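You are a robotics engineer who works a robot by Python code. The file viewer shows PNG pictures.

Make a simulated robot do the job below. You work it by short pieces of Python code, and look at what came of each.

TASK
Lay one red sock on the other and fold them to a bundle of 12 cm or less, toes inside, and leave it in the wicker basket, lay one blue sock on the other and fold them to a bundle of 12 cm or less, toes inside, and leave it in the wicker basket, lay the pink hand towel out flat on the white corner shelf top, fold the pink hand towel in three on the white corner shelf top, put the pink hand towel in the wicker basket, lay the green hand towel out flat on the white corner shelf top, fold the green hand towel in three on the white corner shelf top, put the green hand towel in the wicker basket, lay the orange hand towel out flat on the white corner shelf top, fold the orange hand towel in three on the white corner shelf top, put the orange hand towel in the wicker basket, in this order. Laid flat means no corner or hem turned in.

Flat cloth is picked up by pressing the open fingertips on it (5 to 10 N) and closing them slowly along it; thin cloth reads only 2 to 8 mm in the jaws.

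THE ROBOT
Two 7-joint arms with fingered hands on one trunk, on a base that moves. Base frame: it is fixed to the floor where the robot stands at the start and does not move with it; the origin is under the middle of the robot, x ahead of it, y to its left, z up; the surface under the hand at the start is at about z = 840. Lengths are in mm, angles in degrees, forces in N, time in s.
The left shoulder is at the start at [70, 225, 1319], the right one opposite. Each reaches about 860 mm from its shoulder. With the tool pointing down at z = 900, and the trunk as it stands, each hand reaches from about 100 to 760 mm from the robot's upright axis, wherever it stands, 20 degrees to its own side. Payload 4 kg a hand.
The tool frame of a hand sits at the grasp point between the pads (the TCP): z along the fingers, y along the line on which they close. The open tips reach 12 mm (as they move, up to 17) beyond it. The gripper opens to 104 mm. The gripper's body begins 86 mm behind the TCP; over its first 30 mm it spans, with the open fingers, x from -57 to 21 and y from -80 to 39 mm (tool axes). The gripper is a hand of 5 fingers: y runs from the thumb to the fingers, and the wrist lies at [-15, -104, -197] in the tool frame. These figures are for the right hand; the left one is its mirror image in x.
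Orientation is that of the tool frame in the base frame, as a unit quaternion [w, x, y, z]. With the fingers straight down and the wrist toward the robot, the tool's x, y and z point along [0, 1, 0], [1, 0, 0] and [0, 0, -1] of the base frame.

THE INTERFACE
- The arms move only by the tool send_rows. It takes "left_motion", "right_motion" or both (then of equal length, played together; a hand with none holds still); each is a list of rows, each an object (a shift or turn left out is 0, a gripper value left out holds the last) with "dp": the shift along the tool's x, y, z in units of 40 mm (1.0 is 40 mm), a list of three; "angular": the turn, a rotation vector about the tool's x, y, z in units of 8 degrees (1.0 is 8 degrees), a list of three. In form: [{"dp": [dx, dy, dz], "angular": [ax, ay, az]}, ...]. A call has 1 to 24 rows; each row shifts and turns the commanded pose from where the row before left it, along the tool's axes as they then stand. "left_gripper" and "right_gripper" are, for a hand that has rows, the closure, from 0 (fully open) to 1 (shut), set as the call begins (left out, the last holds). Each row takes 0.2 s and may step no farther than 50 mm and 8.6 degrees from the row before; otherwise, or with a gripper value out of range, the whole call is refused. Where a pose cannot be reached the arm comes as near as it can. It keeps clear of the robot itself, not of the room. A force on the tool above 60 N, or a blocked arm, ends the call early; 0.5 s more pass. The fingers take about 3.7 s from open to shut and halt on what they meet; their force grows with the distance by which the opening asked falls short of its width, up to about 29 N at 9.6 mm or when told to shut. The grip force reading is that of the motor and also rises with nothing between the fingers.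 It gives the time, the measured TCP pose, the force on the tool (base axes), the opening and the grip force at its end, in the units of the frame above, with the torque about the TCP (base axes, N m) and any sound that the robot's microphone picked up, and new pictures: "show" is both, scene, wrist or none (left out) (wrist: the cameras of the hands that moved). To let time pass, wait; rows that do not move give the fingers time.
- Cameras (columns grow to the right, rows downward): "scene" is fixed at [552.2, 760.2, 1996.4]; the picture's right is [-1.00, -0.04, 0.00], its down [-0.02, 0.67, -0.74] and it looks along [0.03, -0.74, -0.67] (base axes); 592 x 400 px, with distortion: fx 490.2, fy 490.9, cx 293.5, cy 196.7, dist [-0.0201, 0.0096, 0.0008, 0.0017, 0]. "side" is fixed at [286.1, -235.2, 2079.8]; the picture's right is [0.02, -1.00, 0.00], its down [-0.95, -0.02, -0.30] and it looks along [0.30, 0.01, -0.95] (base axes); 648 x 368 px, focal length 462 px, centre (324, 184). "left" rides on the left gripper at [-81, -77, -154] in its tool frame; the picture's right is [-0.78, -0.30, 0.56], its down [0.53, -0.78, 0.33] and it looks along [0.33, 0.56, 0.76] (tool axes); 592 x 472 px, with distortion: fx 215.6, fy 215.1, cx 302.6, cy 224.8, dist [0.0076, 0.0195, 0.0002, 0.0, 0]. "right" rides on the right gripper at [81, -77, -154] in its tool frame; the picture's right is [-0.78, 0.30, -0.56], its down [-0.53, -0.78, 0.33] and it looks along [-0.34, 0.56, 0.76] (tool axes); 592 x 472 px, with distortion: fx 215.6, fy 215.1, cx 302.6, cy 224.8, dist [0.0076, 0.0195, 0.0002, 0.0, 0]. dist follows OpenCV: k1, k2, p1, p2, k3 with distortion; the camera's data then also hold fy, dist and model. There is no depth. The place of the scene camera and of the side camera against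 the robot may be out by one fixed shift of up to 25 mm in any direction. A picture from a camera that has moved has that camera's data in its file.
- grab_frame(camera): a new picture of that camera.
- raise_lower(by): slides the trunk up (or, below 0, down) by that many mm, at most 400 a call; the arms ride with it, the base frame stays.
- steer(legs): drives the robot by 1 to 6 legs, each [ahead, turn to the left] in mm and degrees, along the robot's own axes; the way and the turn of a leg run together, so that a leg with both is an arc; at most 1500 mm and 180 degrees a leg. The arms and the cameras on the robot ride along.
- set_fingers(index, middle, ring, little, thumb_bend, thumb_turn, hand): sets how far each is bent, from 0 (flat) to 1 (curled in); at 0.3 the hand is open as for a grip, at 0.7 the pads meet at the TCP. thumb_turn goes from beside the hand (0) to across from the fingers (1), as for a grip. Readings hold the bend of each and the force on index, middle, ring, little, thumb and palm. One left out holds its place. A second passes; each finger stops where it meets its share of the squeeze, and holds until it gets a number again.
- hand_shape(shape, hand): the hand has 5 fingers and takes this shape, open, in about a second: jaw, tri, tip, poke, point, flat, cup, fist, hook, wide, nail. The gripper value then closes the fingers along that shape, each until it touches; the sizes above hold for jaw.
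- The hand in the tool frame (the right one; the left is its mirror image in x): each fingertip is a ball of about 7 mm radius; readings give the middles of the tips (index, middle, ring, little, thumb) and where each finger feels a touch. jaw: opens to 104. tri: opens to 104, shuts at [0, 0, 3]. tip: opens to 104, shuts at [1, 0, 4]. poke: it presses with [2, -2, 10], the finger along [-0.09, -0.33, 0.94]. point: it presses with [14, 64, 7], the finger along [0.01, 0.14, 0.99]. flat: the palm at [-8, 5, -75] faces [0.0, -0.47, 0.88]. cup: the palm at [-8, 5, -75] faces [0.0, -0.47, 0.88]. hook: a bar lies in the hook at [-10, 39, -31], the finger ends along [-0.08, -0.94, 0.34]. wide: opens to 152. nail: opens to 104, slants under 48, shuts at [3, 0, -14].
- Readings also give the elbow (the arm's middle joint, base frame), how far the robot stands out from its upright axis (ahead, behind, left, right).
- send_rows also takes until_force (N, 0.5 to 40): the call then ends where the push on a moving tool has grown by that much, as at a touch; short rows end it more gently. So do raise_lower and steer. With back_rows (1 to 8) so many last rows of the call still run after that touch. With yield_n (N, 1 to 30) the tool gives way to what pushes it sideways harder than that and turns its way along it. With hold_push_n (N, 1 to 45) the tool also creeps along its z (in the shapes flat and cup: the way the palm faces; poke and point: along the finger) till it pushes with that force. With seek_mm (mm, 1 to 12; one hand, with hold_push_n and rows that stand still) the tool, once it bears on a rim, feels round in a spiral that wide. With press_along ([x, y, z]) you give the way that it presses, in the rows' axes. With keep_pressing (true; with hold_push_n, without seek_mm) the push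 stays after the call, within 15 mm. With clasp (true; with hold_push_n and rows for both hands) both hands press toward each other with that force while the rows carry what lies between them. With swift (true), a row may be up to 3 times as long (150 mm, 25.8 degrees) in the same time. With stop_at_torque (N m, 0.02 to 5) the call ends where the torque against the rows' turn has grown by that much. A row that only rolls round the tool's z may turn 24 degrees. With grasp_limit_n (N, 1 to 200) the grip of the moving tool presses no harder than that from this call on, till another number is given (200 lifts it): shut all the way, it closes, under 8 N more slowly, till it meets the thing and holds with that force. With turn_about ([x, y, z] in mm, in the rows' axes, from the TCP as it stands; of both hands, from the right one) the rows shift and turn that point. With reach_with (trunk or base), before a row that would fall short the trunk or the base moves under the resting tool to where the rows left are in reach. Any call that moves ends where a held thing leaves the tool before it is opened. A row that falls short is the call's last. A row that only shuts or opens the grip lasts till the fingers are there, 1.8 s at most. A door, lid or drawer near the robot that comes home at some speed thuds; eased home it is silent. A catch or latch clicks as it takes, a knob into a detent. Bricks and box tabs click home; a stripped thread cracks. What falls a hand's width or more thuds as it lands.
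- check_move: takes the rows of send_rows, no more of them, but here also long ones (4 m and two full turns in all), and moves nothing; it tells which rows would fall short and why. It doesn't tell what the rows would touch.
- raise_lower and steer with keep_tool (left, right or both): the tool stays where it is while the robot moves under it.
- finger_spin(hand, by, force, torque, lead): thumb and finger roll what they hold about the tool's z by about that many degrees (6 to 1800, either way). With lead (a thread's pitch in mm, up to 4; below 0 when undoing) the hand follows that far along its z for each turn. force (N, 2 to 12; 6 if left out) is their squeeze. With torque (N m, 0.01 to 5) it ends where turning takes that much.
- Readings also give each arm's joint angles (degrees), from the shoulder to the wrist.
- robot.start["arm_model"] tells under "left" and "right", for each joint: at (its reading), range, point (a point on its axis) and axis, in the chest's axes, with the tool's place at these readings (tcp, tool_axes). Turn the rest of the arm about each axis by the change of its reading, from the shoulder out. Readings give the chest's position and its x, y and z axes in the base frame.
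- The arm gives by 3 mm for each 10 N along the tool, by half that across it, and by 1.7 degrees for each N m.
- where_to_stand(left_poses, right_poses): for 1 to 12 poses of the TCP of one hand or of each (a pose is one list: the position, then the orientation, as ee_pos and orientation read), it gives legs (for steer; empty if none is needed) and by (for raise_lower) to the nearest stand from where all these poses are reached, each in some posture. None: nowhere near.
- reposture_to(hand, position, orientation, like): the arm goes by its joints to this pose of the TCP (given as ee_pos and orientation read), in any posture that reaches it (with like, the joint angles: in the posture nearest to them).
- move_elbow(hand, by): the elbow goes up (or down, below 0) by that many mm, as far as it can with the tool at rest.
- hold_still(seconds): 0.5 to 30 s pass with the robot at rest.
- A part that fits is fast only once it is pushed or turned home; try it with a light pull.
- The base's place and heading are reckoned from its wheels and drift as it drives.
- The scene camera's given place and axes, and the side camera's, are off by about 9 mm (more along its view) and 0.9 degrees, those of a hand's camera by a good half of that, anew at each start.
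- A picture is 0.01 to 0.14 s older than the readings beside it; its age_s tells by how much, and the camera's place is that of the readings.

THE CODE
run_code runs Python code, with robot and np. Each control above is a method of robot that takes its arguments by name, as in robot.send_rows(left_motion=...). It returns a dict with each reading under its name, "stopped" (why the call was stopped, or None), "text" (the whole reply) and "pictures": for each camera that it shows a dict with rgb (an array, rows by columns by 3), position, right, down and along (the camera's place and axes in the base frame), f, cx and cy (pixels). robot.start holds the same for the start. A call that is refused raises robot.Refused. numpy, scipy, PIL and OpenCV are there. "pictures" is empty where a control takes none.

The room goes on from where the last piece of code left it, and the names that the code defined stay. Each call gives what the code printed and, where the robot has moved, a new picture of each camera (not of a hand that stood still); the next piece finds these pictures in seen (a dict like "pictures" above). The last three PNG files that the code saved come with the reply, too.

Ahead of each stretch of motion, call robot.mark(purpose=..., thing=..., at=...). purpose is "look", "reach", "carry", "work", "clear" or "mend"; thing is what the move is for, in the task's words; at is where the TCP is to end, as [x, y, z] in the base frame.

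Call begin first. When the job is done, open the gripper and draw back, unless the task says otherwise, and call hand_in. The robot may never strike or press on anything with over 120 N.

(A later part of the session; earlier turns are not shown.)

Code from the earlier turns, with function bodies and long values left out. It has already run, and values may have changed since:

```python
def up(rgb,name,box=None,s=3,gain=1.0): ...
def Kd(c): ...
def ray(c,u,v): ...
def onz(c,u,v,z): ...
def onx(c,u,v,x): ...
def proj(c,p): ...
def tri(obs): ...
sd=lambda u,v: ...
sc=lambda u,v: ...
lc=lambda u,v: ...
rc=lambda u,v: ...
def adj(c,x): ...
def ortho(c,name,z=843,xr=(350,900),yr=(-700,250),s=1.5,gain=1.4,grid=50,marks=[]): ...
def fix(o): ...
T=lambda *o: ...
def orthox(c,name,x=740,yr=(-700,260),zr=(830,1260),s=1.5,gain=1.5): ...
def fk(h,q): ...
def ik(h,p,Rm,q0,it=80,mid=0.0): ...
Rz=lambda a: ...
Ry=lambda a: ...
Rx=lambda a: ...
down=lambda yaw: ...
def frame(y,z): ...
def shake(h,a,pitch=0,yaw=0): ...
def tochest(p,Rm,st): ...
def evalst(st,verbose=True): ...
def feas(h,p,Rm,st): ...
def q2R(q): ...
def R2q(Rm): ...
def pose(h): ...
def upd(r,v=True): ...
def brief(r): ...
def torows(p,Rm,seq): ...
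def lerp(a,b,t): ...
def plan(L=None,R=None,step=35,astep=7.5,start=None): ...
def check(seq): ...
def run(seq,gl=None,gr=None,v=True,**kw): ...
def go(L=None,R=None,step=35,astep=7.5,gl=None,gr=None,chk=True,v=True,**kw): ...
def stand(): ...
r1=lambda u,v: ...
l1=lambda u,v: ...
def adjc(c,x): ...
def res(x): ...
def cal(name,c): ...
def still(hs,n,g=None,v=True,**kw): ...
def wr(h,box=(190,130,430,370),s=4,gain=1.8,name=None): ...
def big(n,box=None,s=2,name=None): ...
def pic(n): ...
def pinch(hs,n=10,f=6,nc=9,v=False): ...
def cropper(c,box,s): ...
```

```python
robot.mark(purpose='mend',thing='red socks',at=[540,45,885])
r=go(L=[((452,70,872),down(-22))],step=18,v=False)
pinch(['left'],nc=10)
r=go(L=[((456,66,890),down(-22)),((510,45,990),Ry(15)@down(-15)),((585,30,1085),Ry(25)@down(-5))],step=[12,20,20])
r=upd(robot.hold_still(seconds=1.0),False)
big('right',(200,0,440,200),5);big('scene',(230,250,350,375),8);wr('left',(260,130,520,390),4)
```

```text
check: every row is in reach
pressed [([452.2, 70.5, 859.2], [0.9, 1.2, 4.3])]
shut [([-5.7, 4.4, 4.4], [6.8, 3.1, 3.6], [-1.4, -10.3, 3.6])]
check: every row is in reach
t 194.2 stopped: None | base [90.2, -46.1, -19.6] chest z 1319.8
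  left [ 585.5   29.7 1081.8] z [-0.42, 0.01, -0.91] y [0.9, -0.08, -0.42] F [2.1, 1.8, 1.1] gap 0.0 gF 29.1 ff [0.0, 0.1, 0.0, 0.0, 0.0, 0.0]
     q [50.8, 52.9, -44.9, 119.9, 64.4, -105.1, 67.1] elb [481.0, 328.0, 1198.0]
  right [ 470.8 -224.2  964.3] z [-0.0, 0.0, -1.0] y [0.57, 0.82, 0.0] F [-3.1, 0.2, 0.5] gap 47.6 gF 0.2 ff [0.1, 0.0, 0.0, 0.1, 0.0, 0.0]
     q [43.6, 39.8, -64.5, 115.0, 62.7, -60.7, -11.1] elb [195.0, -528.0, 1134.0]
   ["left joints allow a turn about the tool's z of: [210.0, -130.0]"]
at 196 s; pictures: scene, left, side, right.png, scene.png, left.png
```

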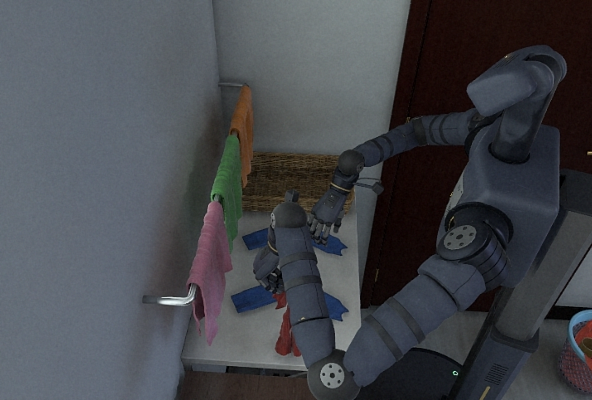

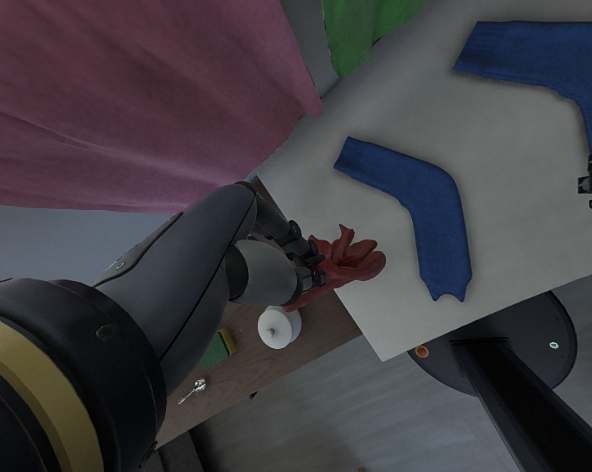

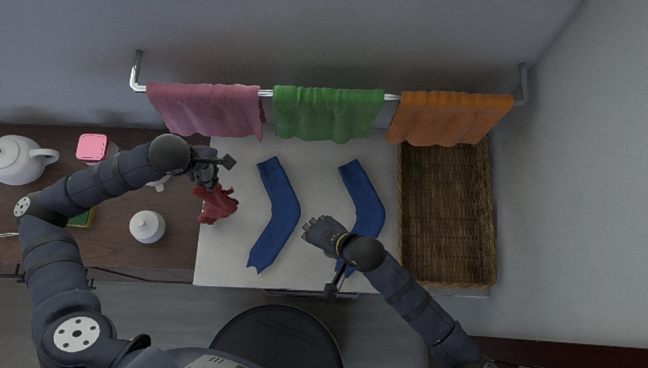

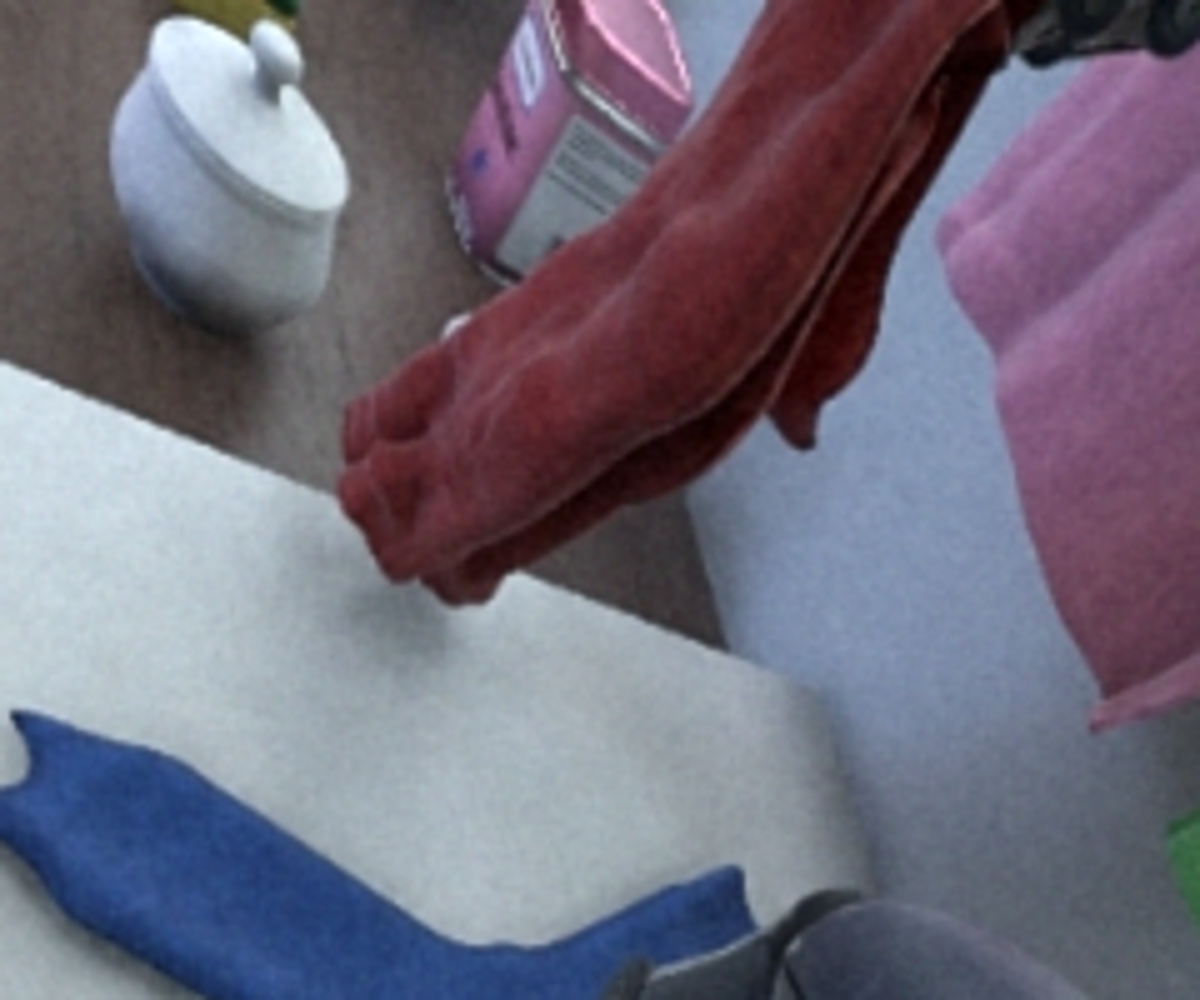

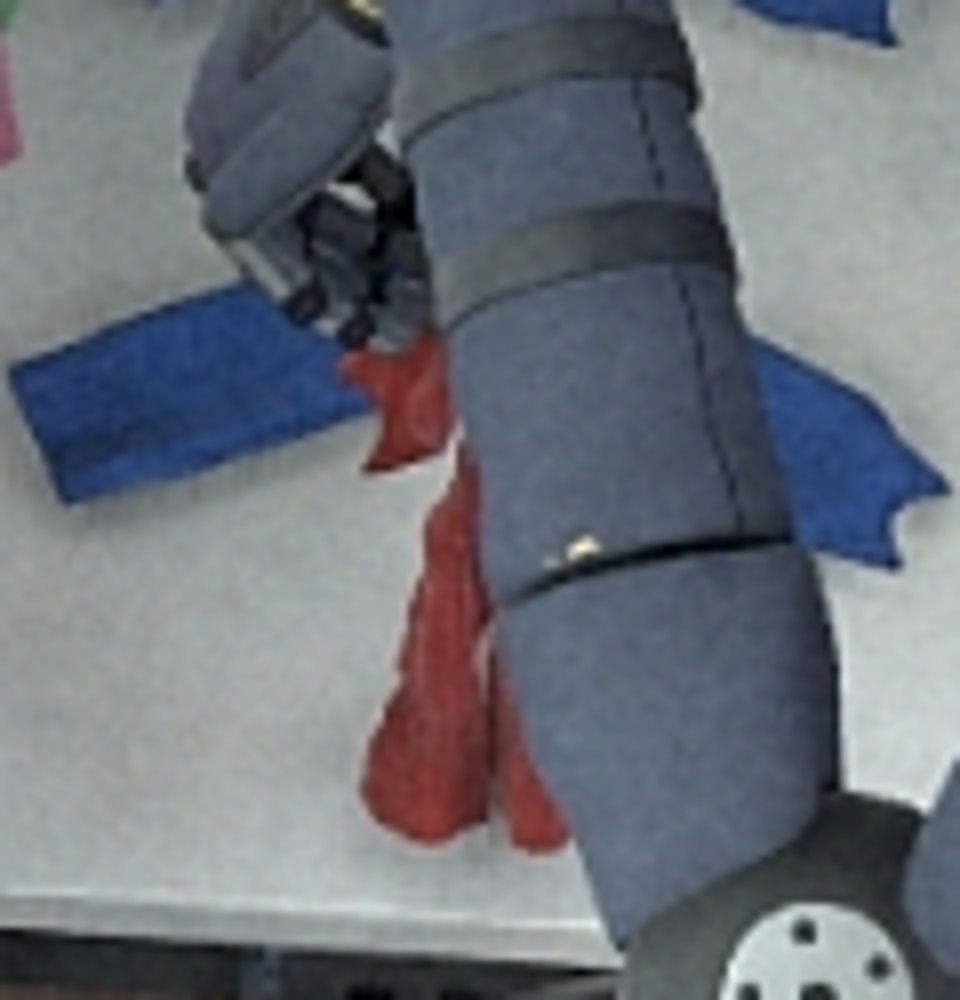

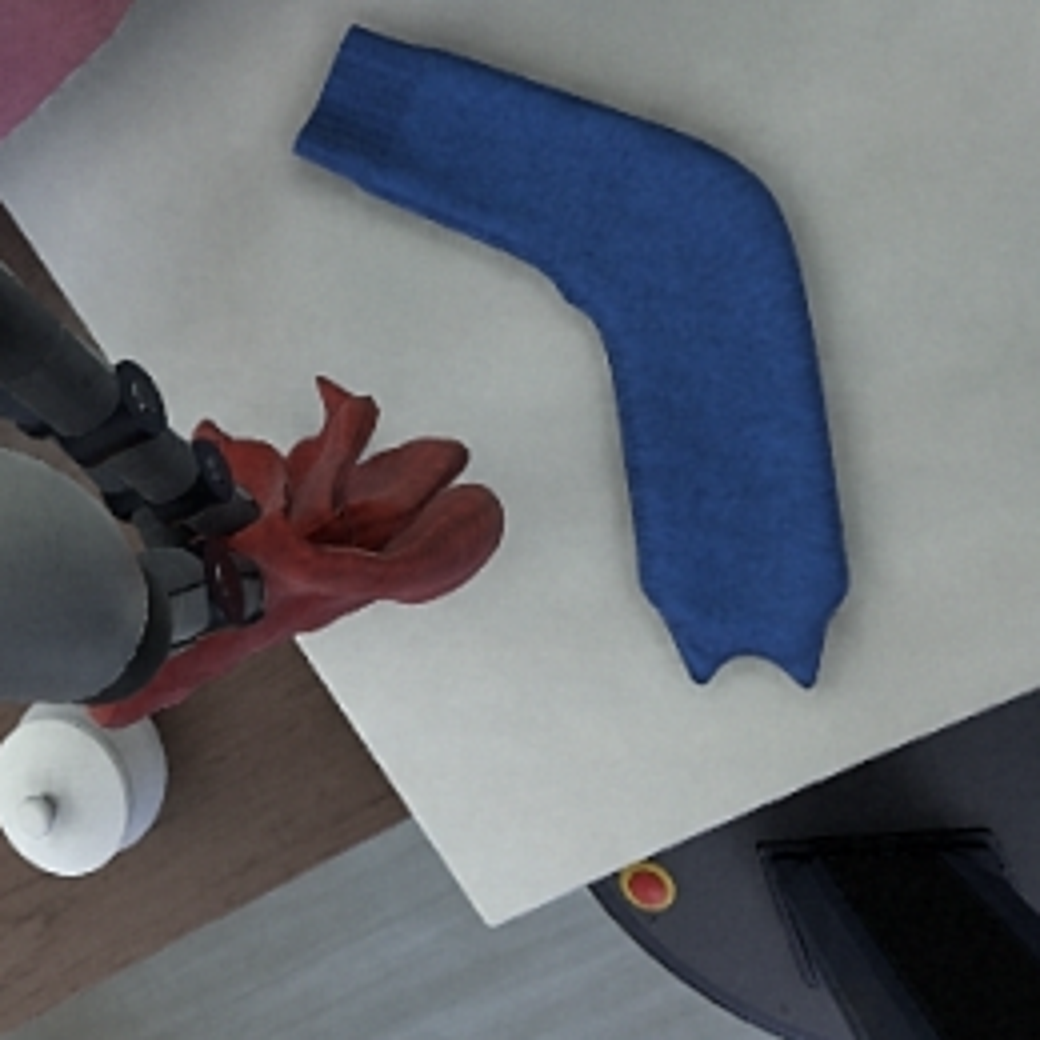

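```python
r=go(L=[((605,8,1072),Ry(25)@down(0)),((585,6,1045),Ry(25)@down(0)),((535,8,990),Ry(25)@down(3)),((490,16,945),Ry(25)@down(6))],step=[8,10,14,14])
big('right',(150,20,390,220),5);big('side',(180,170,290,290),8)
```

```text
check: every row is in reach
t 200.0 stopped: None | base [90.2, -46.1, -19.6] chest z 1318.9
  left [488.8  15.8 945.2] z [-0.42, -0.0, -0.91] y [0.9, 0.1, -0.42] F [1.6, 1.0, -1.0] gap 0.0 gF 28.7 ff [0.1, 0.0, 0.0, 0.1, 0.0, 0.0]
     q [39.5, 51.5, -65.4, 128.9, 44.4, -97.7, 92.6] elb [454.0, 330.0, 1155.0]
  right [ 470.7 -224.2  964.3] z [-0.0, 0.0, -1.0] y [0.57, 0.82, 0.0] F [-2.8, -0.1, -0.2] gap 47.6 gF 0.0 ff [0.0, 0.0, 0.0, 0.1, 0.0, 0.0]
     q [43.6, 39.8, -64.4, 115.1, 62.8, -60.8, -11.1] elb [195.0, -528.0, 1133.0]
   ["left joints allow a turn about the tool's z of: [250.0, -80.0]"]
at 200 s; pictures: scene, left, side, right.png, side.png
```

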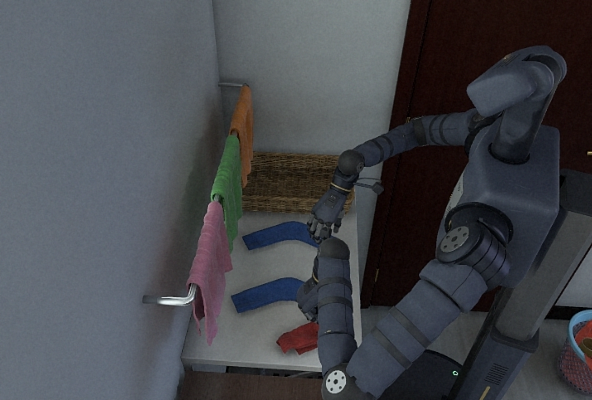

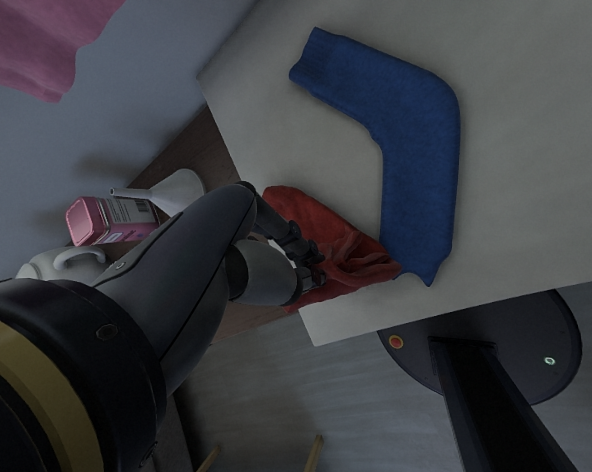

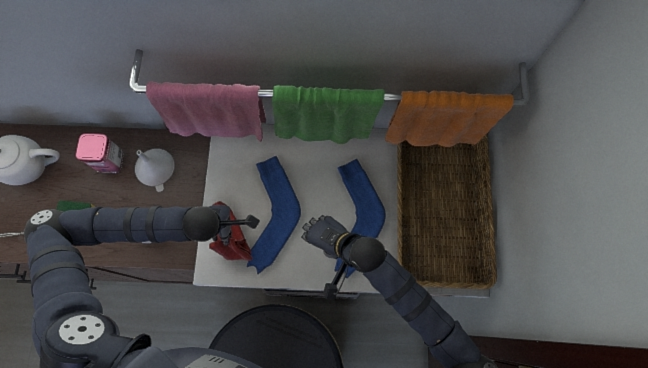

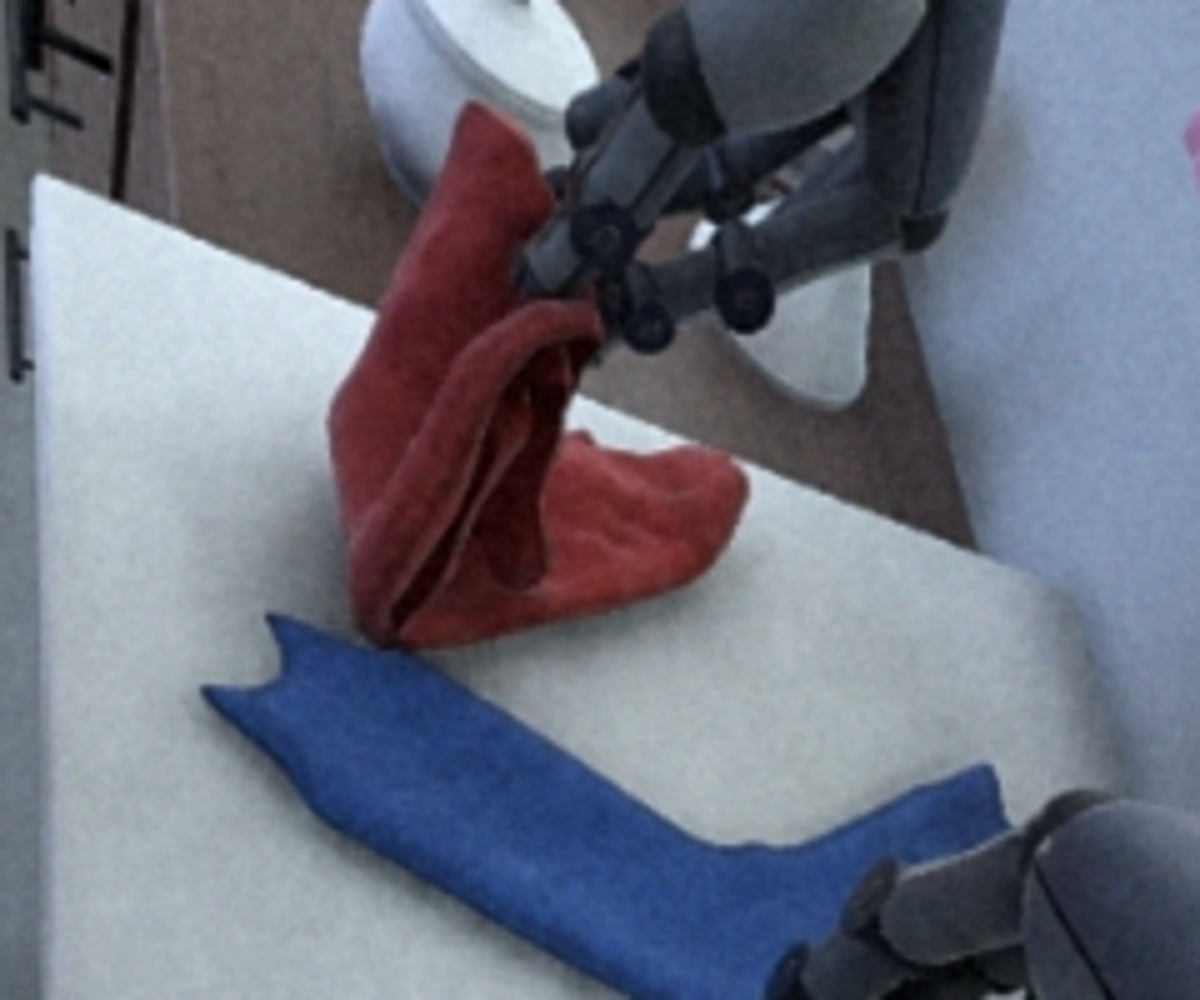

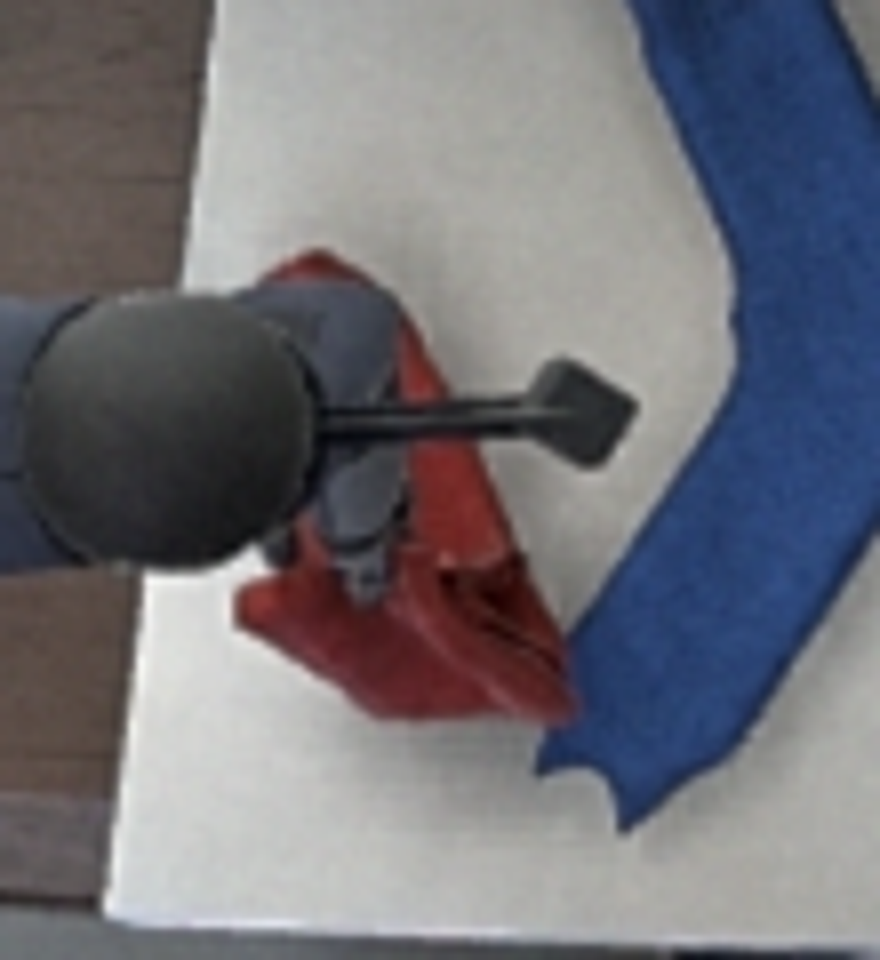

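```python
robot.mark(purpose='work',thing='red socks',at=[502,46,882])
r=go(L=[((487,42,955),Ry(25)@down(4)),((455,44,928),Ry(30)@down(2)),((470,42,905),Rz(8)@Ry(45)@down(0)),((500,46,882),Rz(14)@Ry(56)@down(0))],step=11)
big('right',(130,20,370,220),5);big('side',(180,170,290,290),8);wr('left')
```

```text
check: every row is in reach
t 203.3 stopped: None | base [90.2, -46.1, -19.6] chest z 1319.8
  left [501.   45.9 882.5] z [-0.8, -0.2, -0.56] y [0.54, 0.13, -0.83] F [0.2, 0.6, -0.5] gap 0.0 gF 28.7 ff [0.1, 0.0, 0.0, 0.0, 0.0, 0.0]
     q [35.1, 53.6, -60.9, 100.3, 75.7, -83.3, 72.4] elb [440.1, 343.0, 1154.0]
  right [ 471.1 -224.2  964.1] z [-0.0, 0.0, -1.0] y [0.57, 0.82, -0.0] F [-2.3, -0.6, 0.5] gap 47.6 gF 0.0 ff [0.1, 0.1, 0.1, 0.0, 0.0, 0.2]
     q [43.5, 39.8, -64.5, 115.0, 62.7, -60.8, -11.1] elb [195.0, -528.0, 1134.0]
   ["left joints allow a turn about the tool's z of: [140.0, -120.0]"]
at 203 s; pictures: scene, left, side, right.png, side.png, left.png
```

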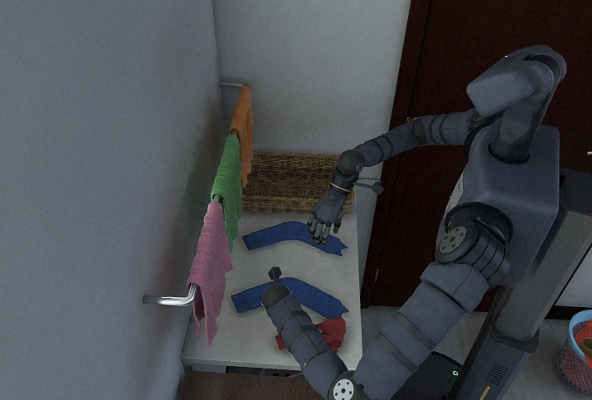

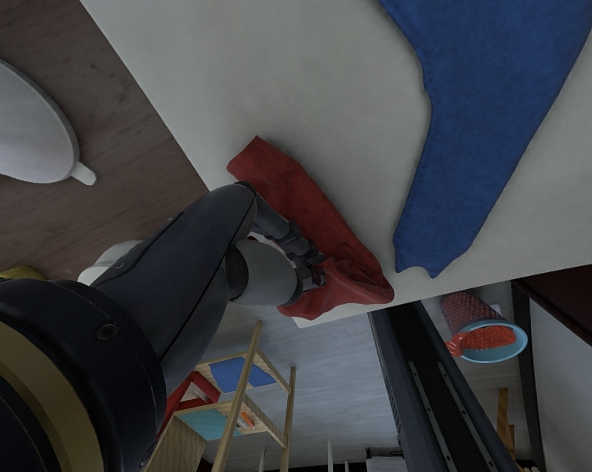

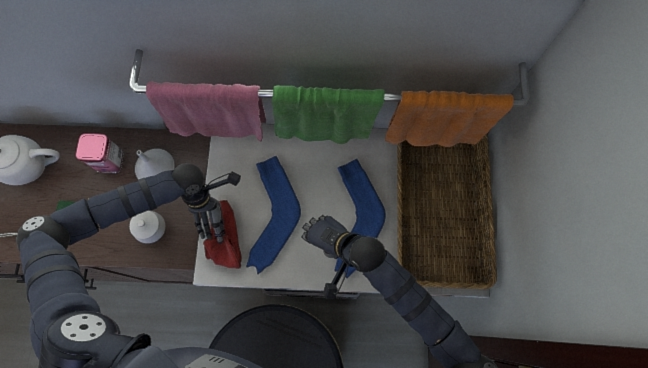

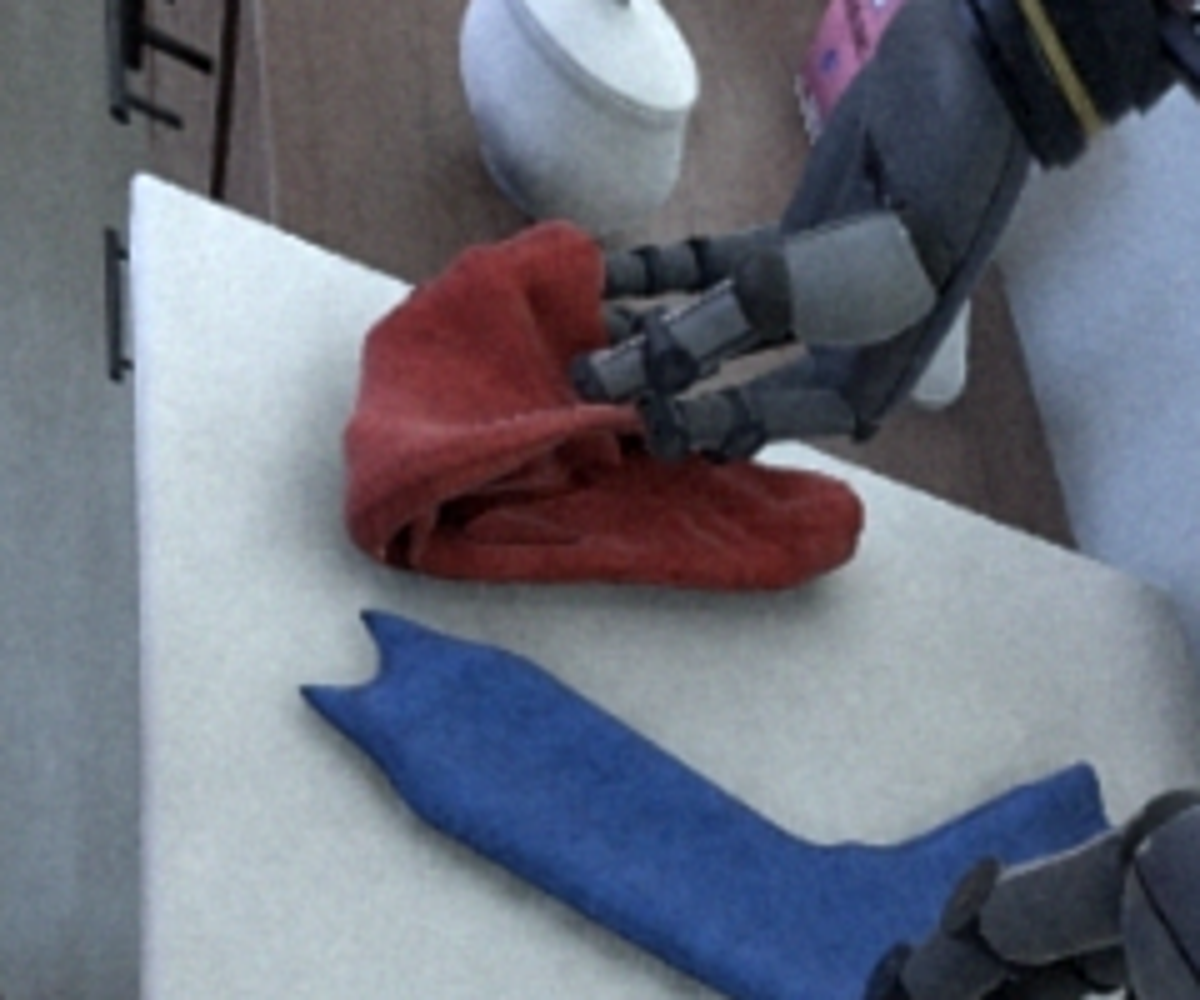

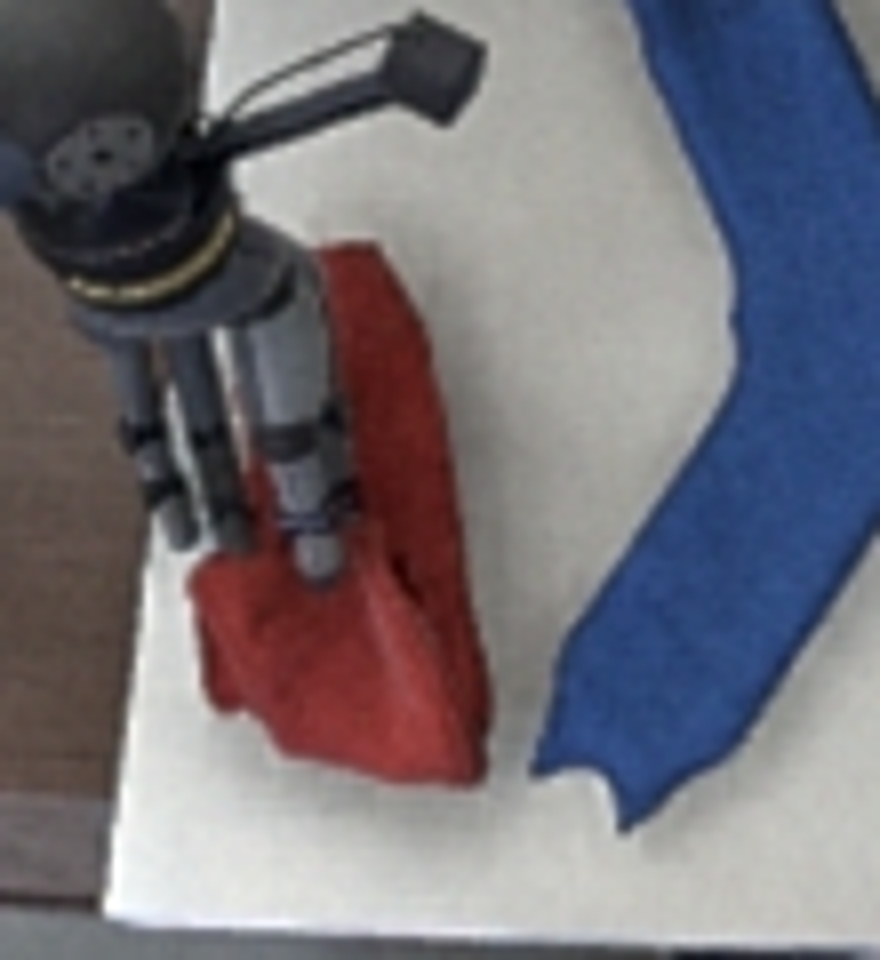

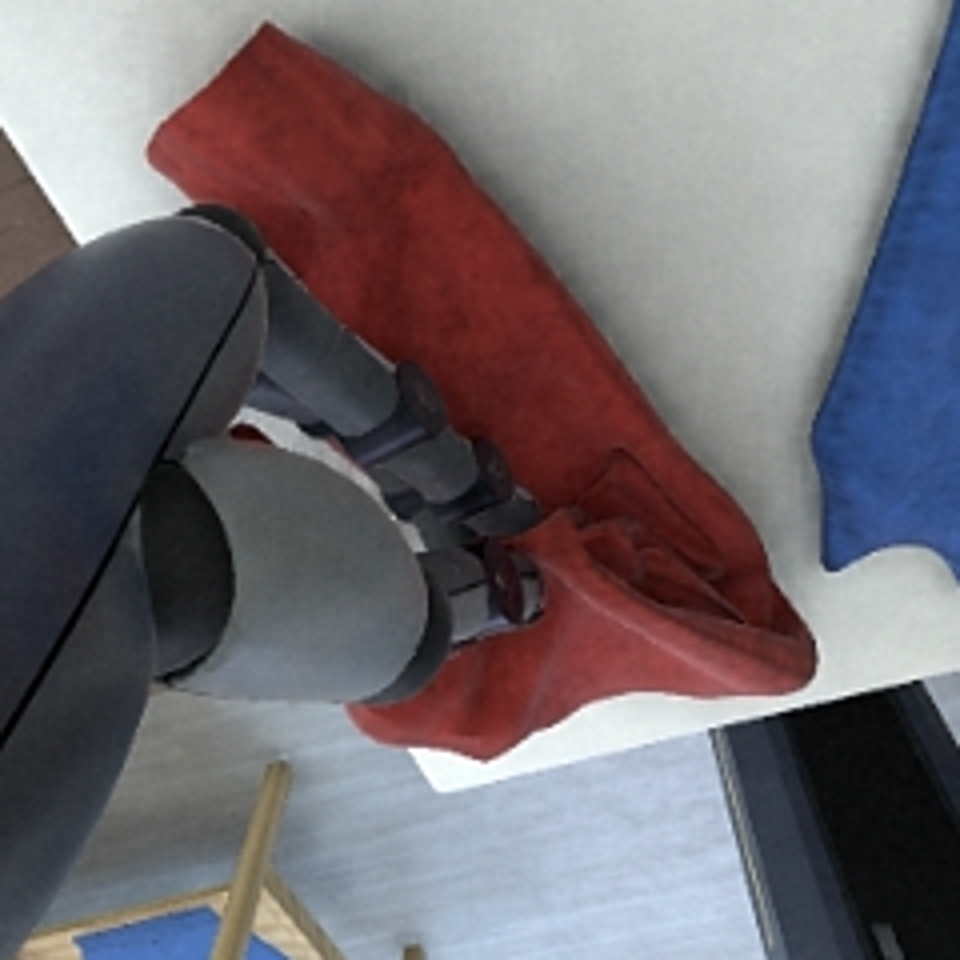

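```python
r=go(L=[((507,35,870),Rz(14)@Ry(52)@down(0))],step=7,v=False)
r=still(['left'],3,.82,v=False)
big('right',(130,20,370,220),5,'r0.png')
r=go(L=[((526,40,882),Rz(14)@Ry(46)@down(0)),((535,42,925),Rz(10)@Ry(25)@down(0)),((500,35,950),Rz(0)@Ry(5)@down(0))],step=[8,15,20],gl=.7)
big('right',(130,20,370,220),5);ortho(pic('left'),'o1.png',z=860,xr=(390,640),yr=(-50,150),s=4.5,gain=1.8,grid=20);
```

```text
check: every row is in reach
check: every row is in reach
t 209.0 stopped: None | base [90.2, -46.1, -19.6] chest z 1318.5
  left [499.6  34.6 949.8] z [-0.09, -0.01, -1.0] y [1.0, 0.0, -0.09] F [2.8, 0.3, 1.1] gap 33.3 gF 0.0 ff [0.1, 0.0, 0.0, 0.0, 0.1, 0.1]
     q [35.8, 57.8, -73.5, 139.4, 17.2, -93.8, 95.6] elb [434.0, 360.0, 1166.0]
  right [ 470.9 -224.1  964.3] z [-0.0, 0.0, -1.0] y [0.57, 0.82, 0.0] F [-2.6, -0.6, -0.8] gap 47.6 gF 0.1 ff [0.0, 0.1, 0.0, 0.1, 0.1, 0.0]
     q [43.7, 39.8, -64.4, 115.2, 62.8, -60.9, -11.0] elb [195.0, -528.0, 1133.0]
   ["left joints allow a turn about the tool's z of: [270.0, -60.0]"]
at 209 s; pictures: scene, left, side, r0.png, right.png, o1.png
```

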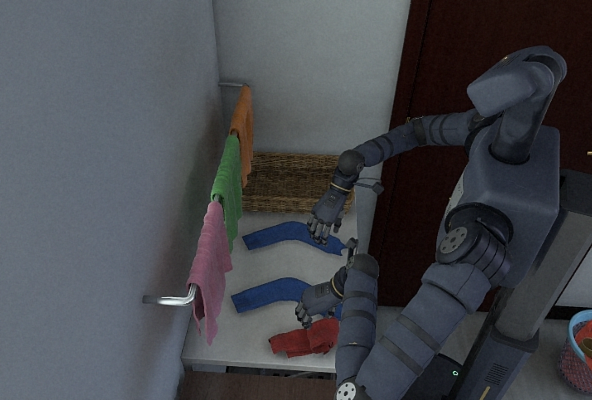

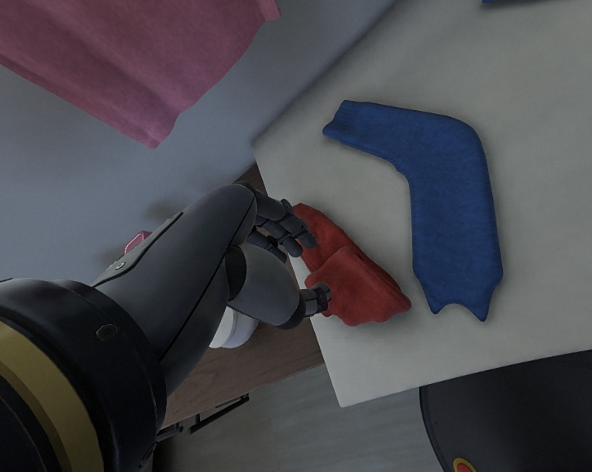

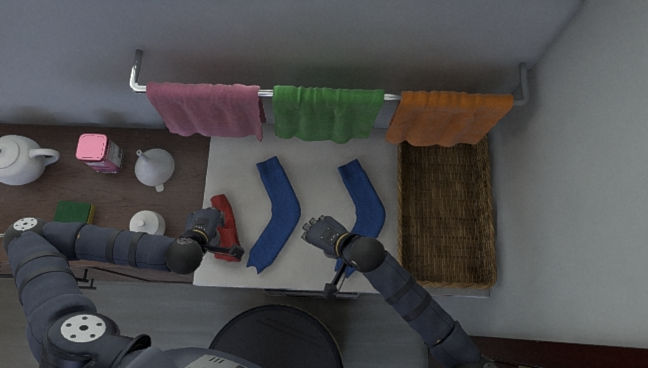

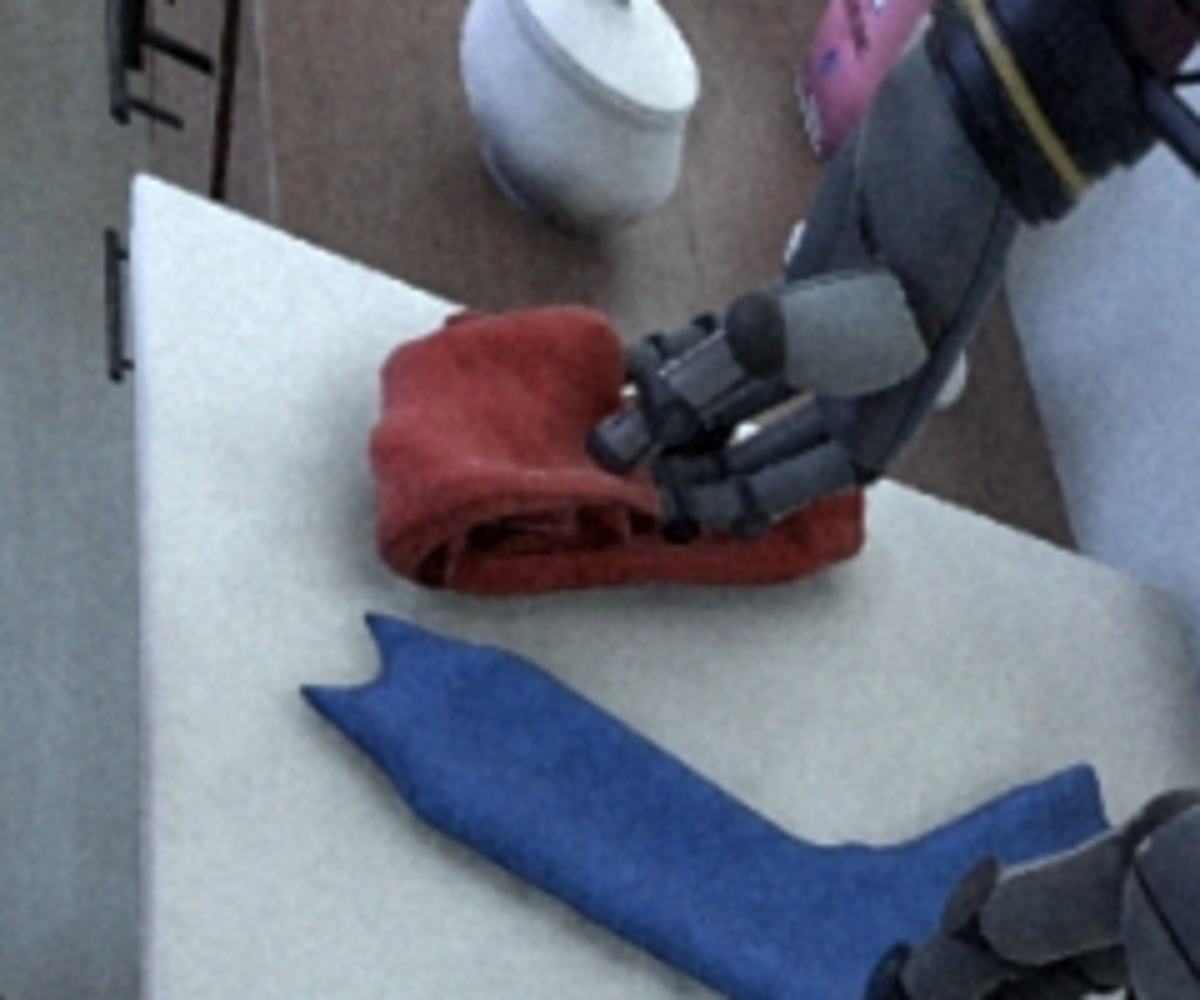

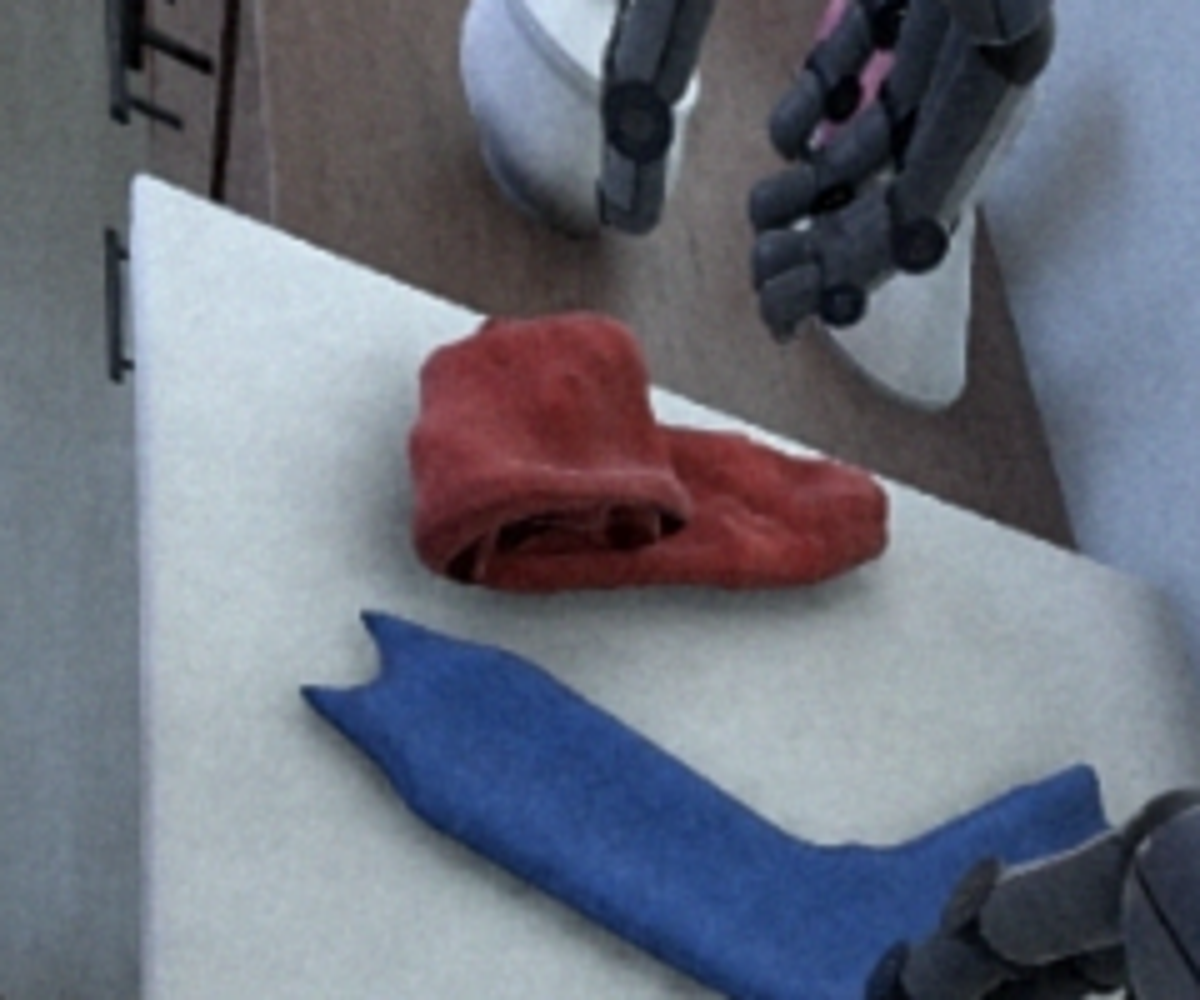

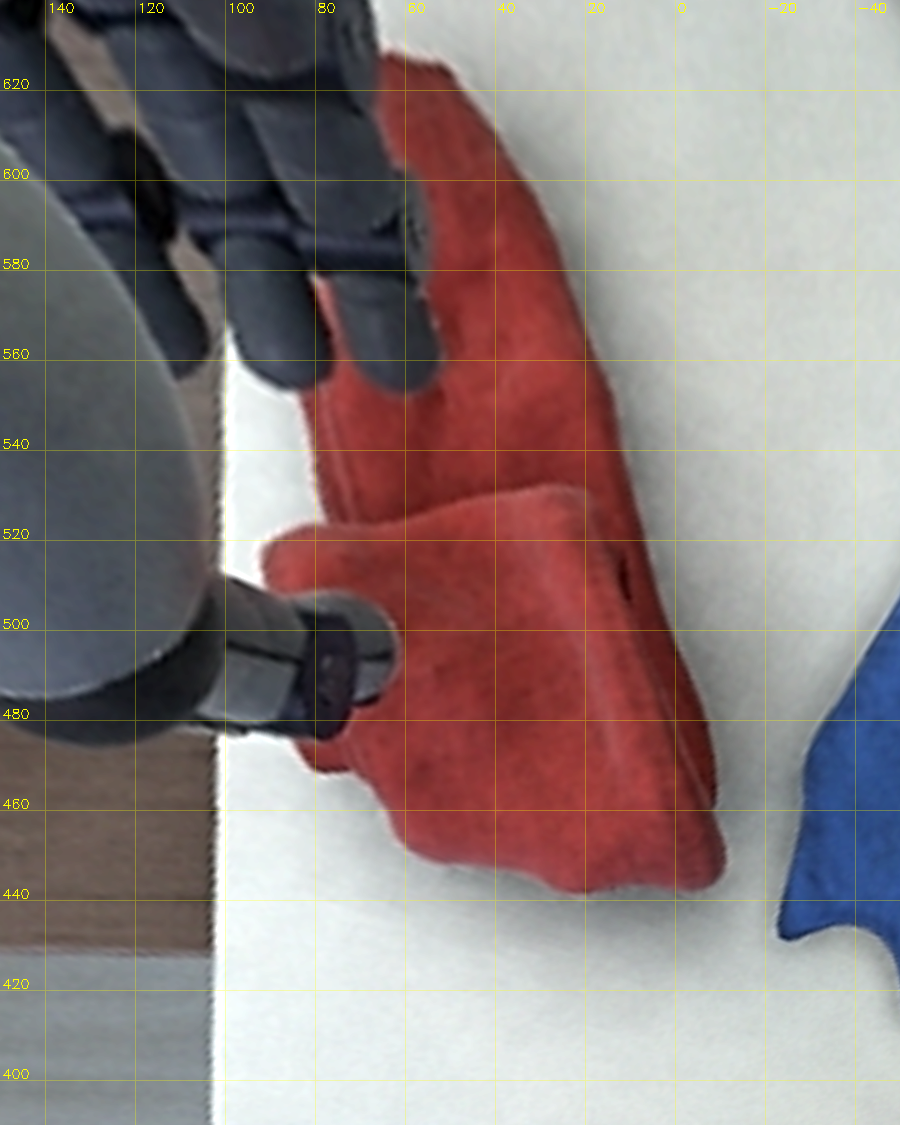

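```python
robot.mark(purpose='work',thing='red socks',at=[603,58,885])
r=go(L=[((460,30,905),down(-2)),((456,29,880),down(-2))],step=[22,14],gl=.6,v=False)
pinch(['left'],n=11,nc=10)
r=go(L=[((462,30,885),Ry(6)@down(-2)),((490,35,918),Rz(4)@Ry(22)@down(0)),((535,43,936),Rz(9)@Ry(36)@down(0)),((575,51,922),Rz(14)@Ry(44)@down(0))],step=12)
big('right',(170,20,410,220),5);big('side',(180,170,290,290),8);wr('left')
```

```text
check: every row is in reach
pressed [([456.4, 29.2, 867.2], [1.1, 3.4, 5.0])]
shut [([-6.9, 3.2, 4.8], [13.8, 1.9, 3.0], [0.9, -9.5, 4.0])]
check: every row is in reach
t 222.0 stopped: None | base [90.2, -46.1, -19.6] chest z 1320.0
  left [576.4  52.4 919.6] z [-0.67, -0.17, -0.72] y [0.7, 0.17, -0.7] F [0.0, 1.5, -1.9] gap 0.0 gF 29.3 ff [0.0, 0.1, 0.0, 0.1, 0.1, 0.1]
     q [44.0, 54.4, -61.6, 99.5, 70.3, -85.4, 73.1] elb [461.0, 338.0, 1178.0]
  right [ 471.1 -224.1  964.2] z [-0.0, 0.0, -1.0] y [0.57, 0.82, -0.0] F [-2.7, -0.1, -0.5] gap 47.6 gF 0.2 ff [0.1, 0.0, 0.0, 0.0, 0.0, 0.0]
     q [43.5, 39.8, -64.5, 115.0, 62.7, -60.7, -11.1] elb [195.0, -528.0, 1134.0]
   ["left joints allow a turn about the tool's z of: [140.0, -120.0]"]
at 224 s; pictures: scene, left, side, right.png, side.png, left.png
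```

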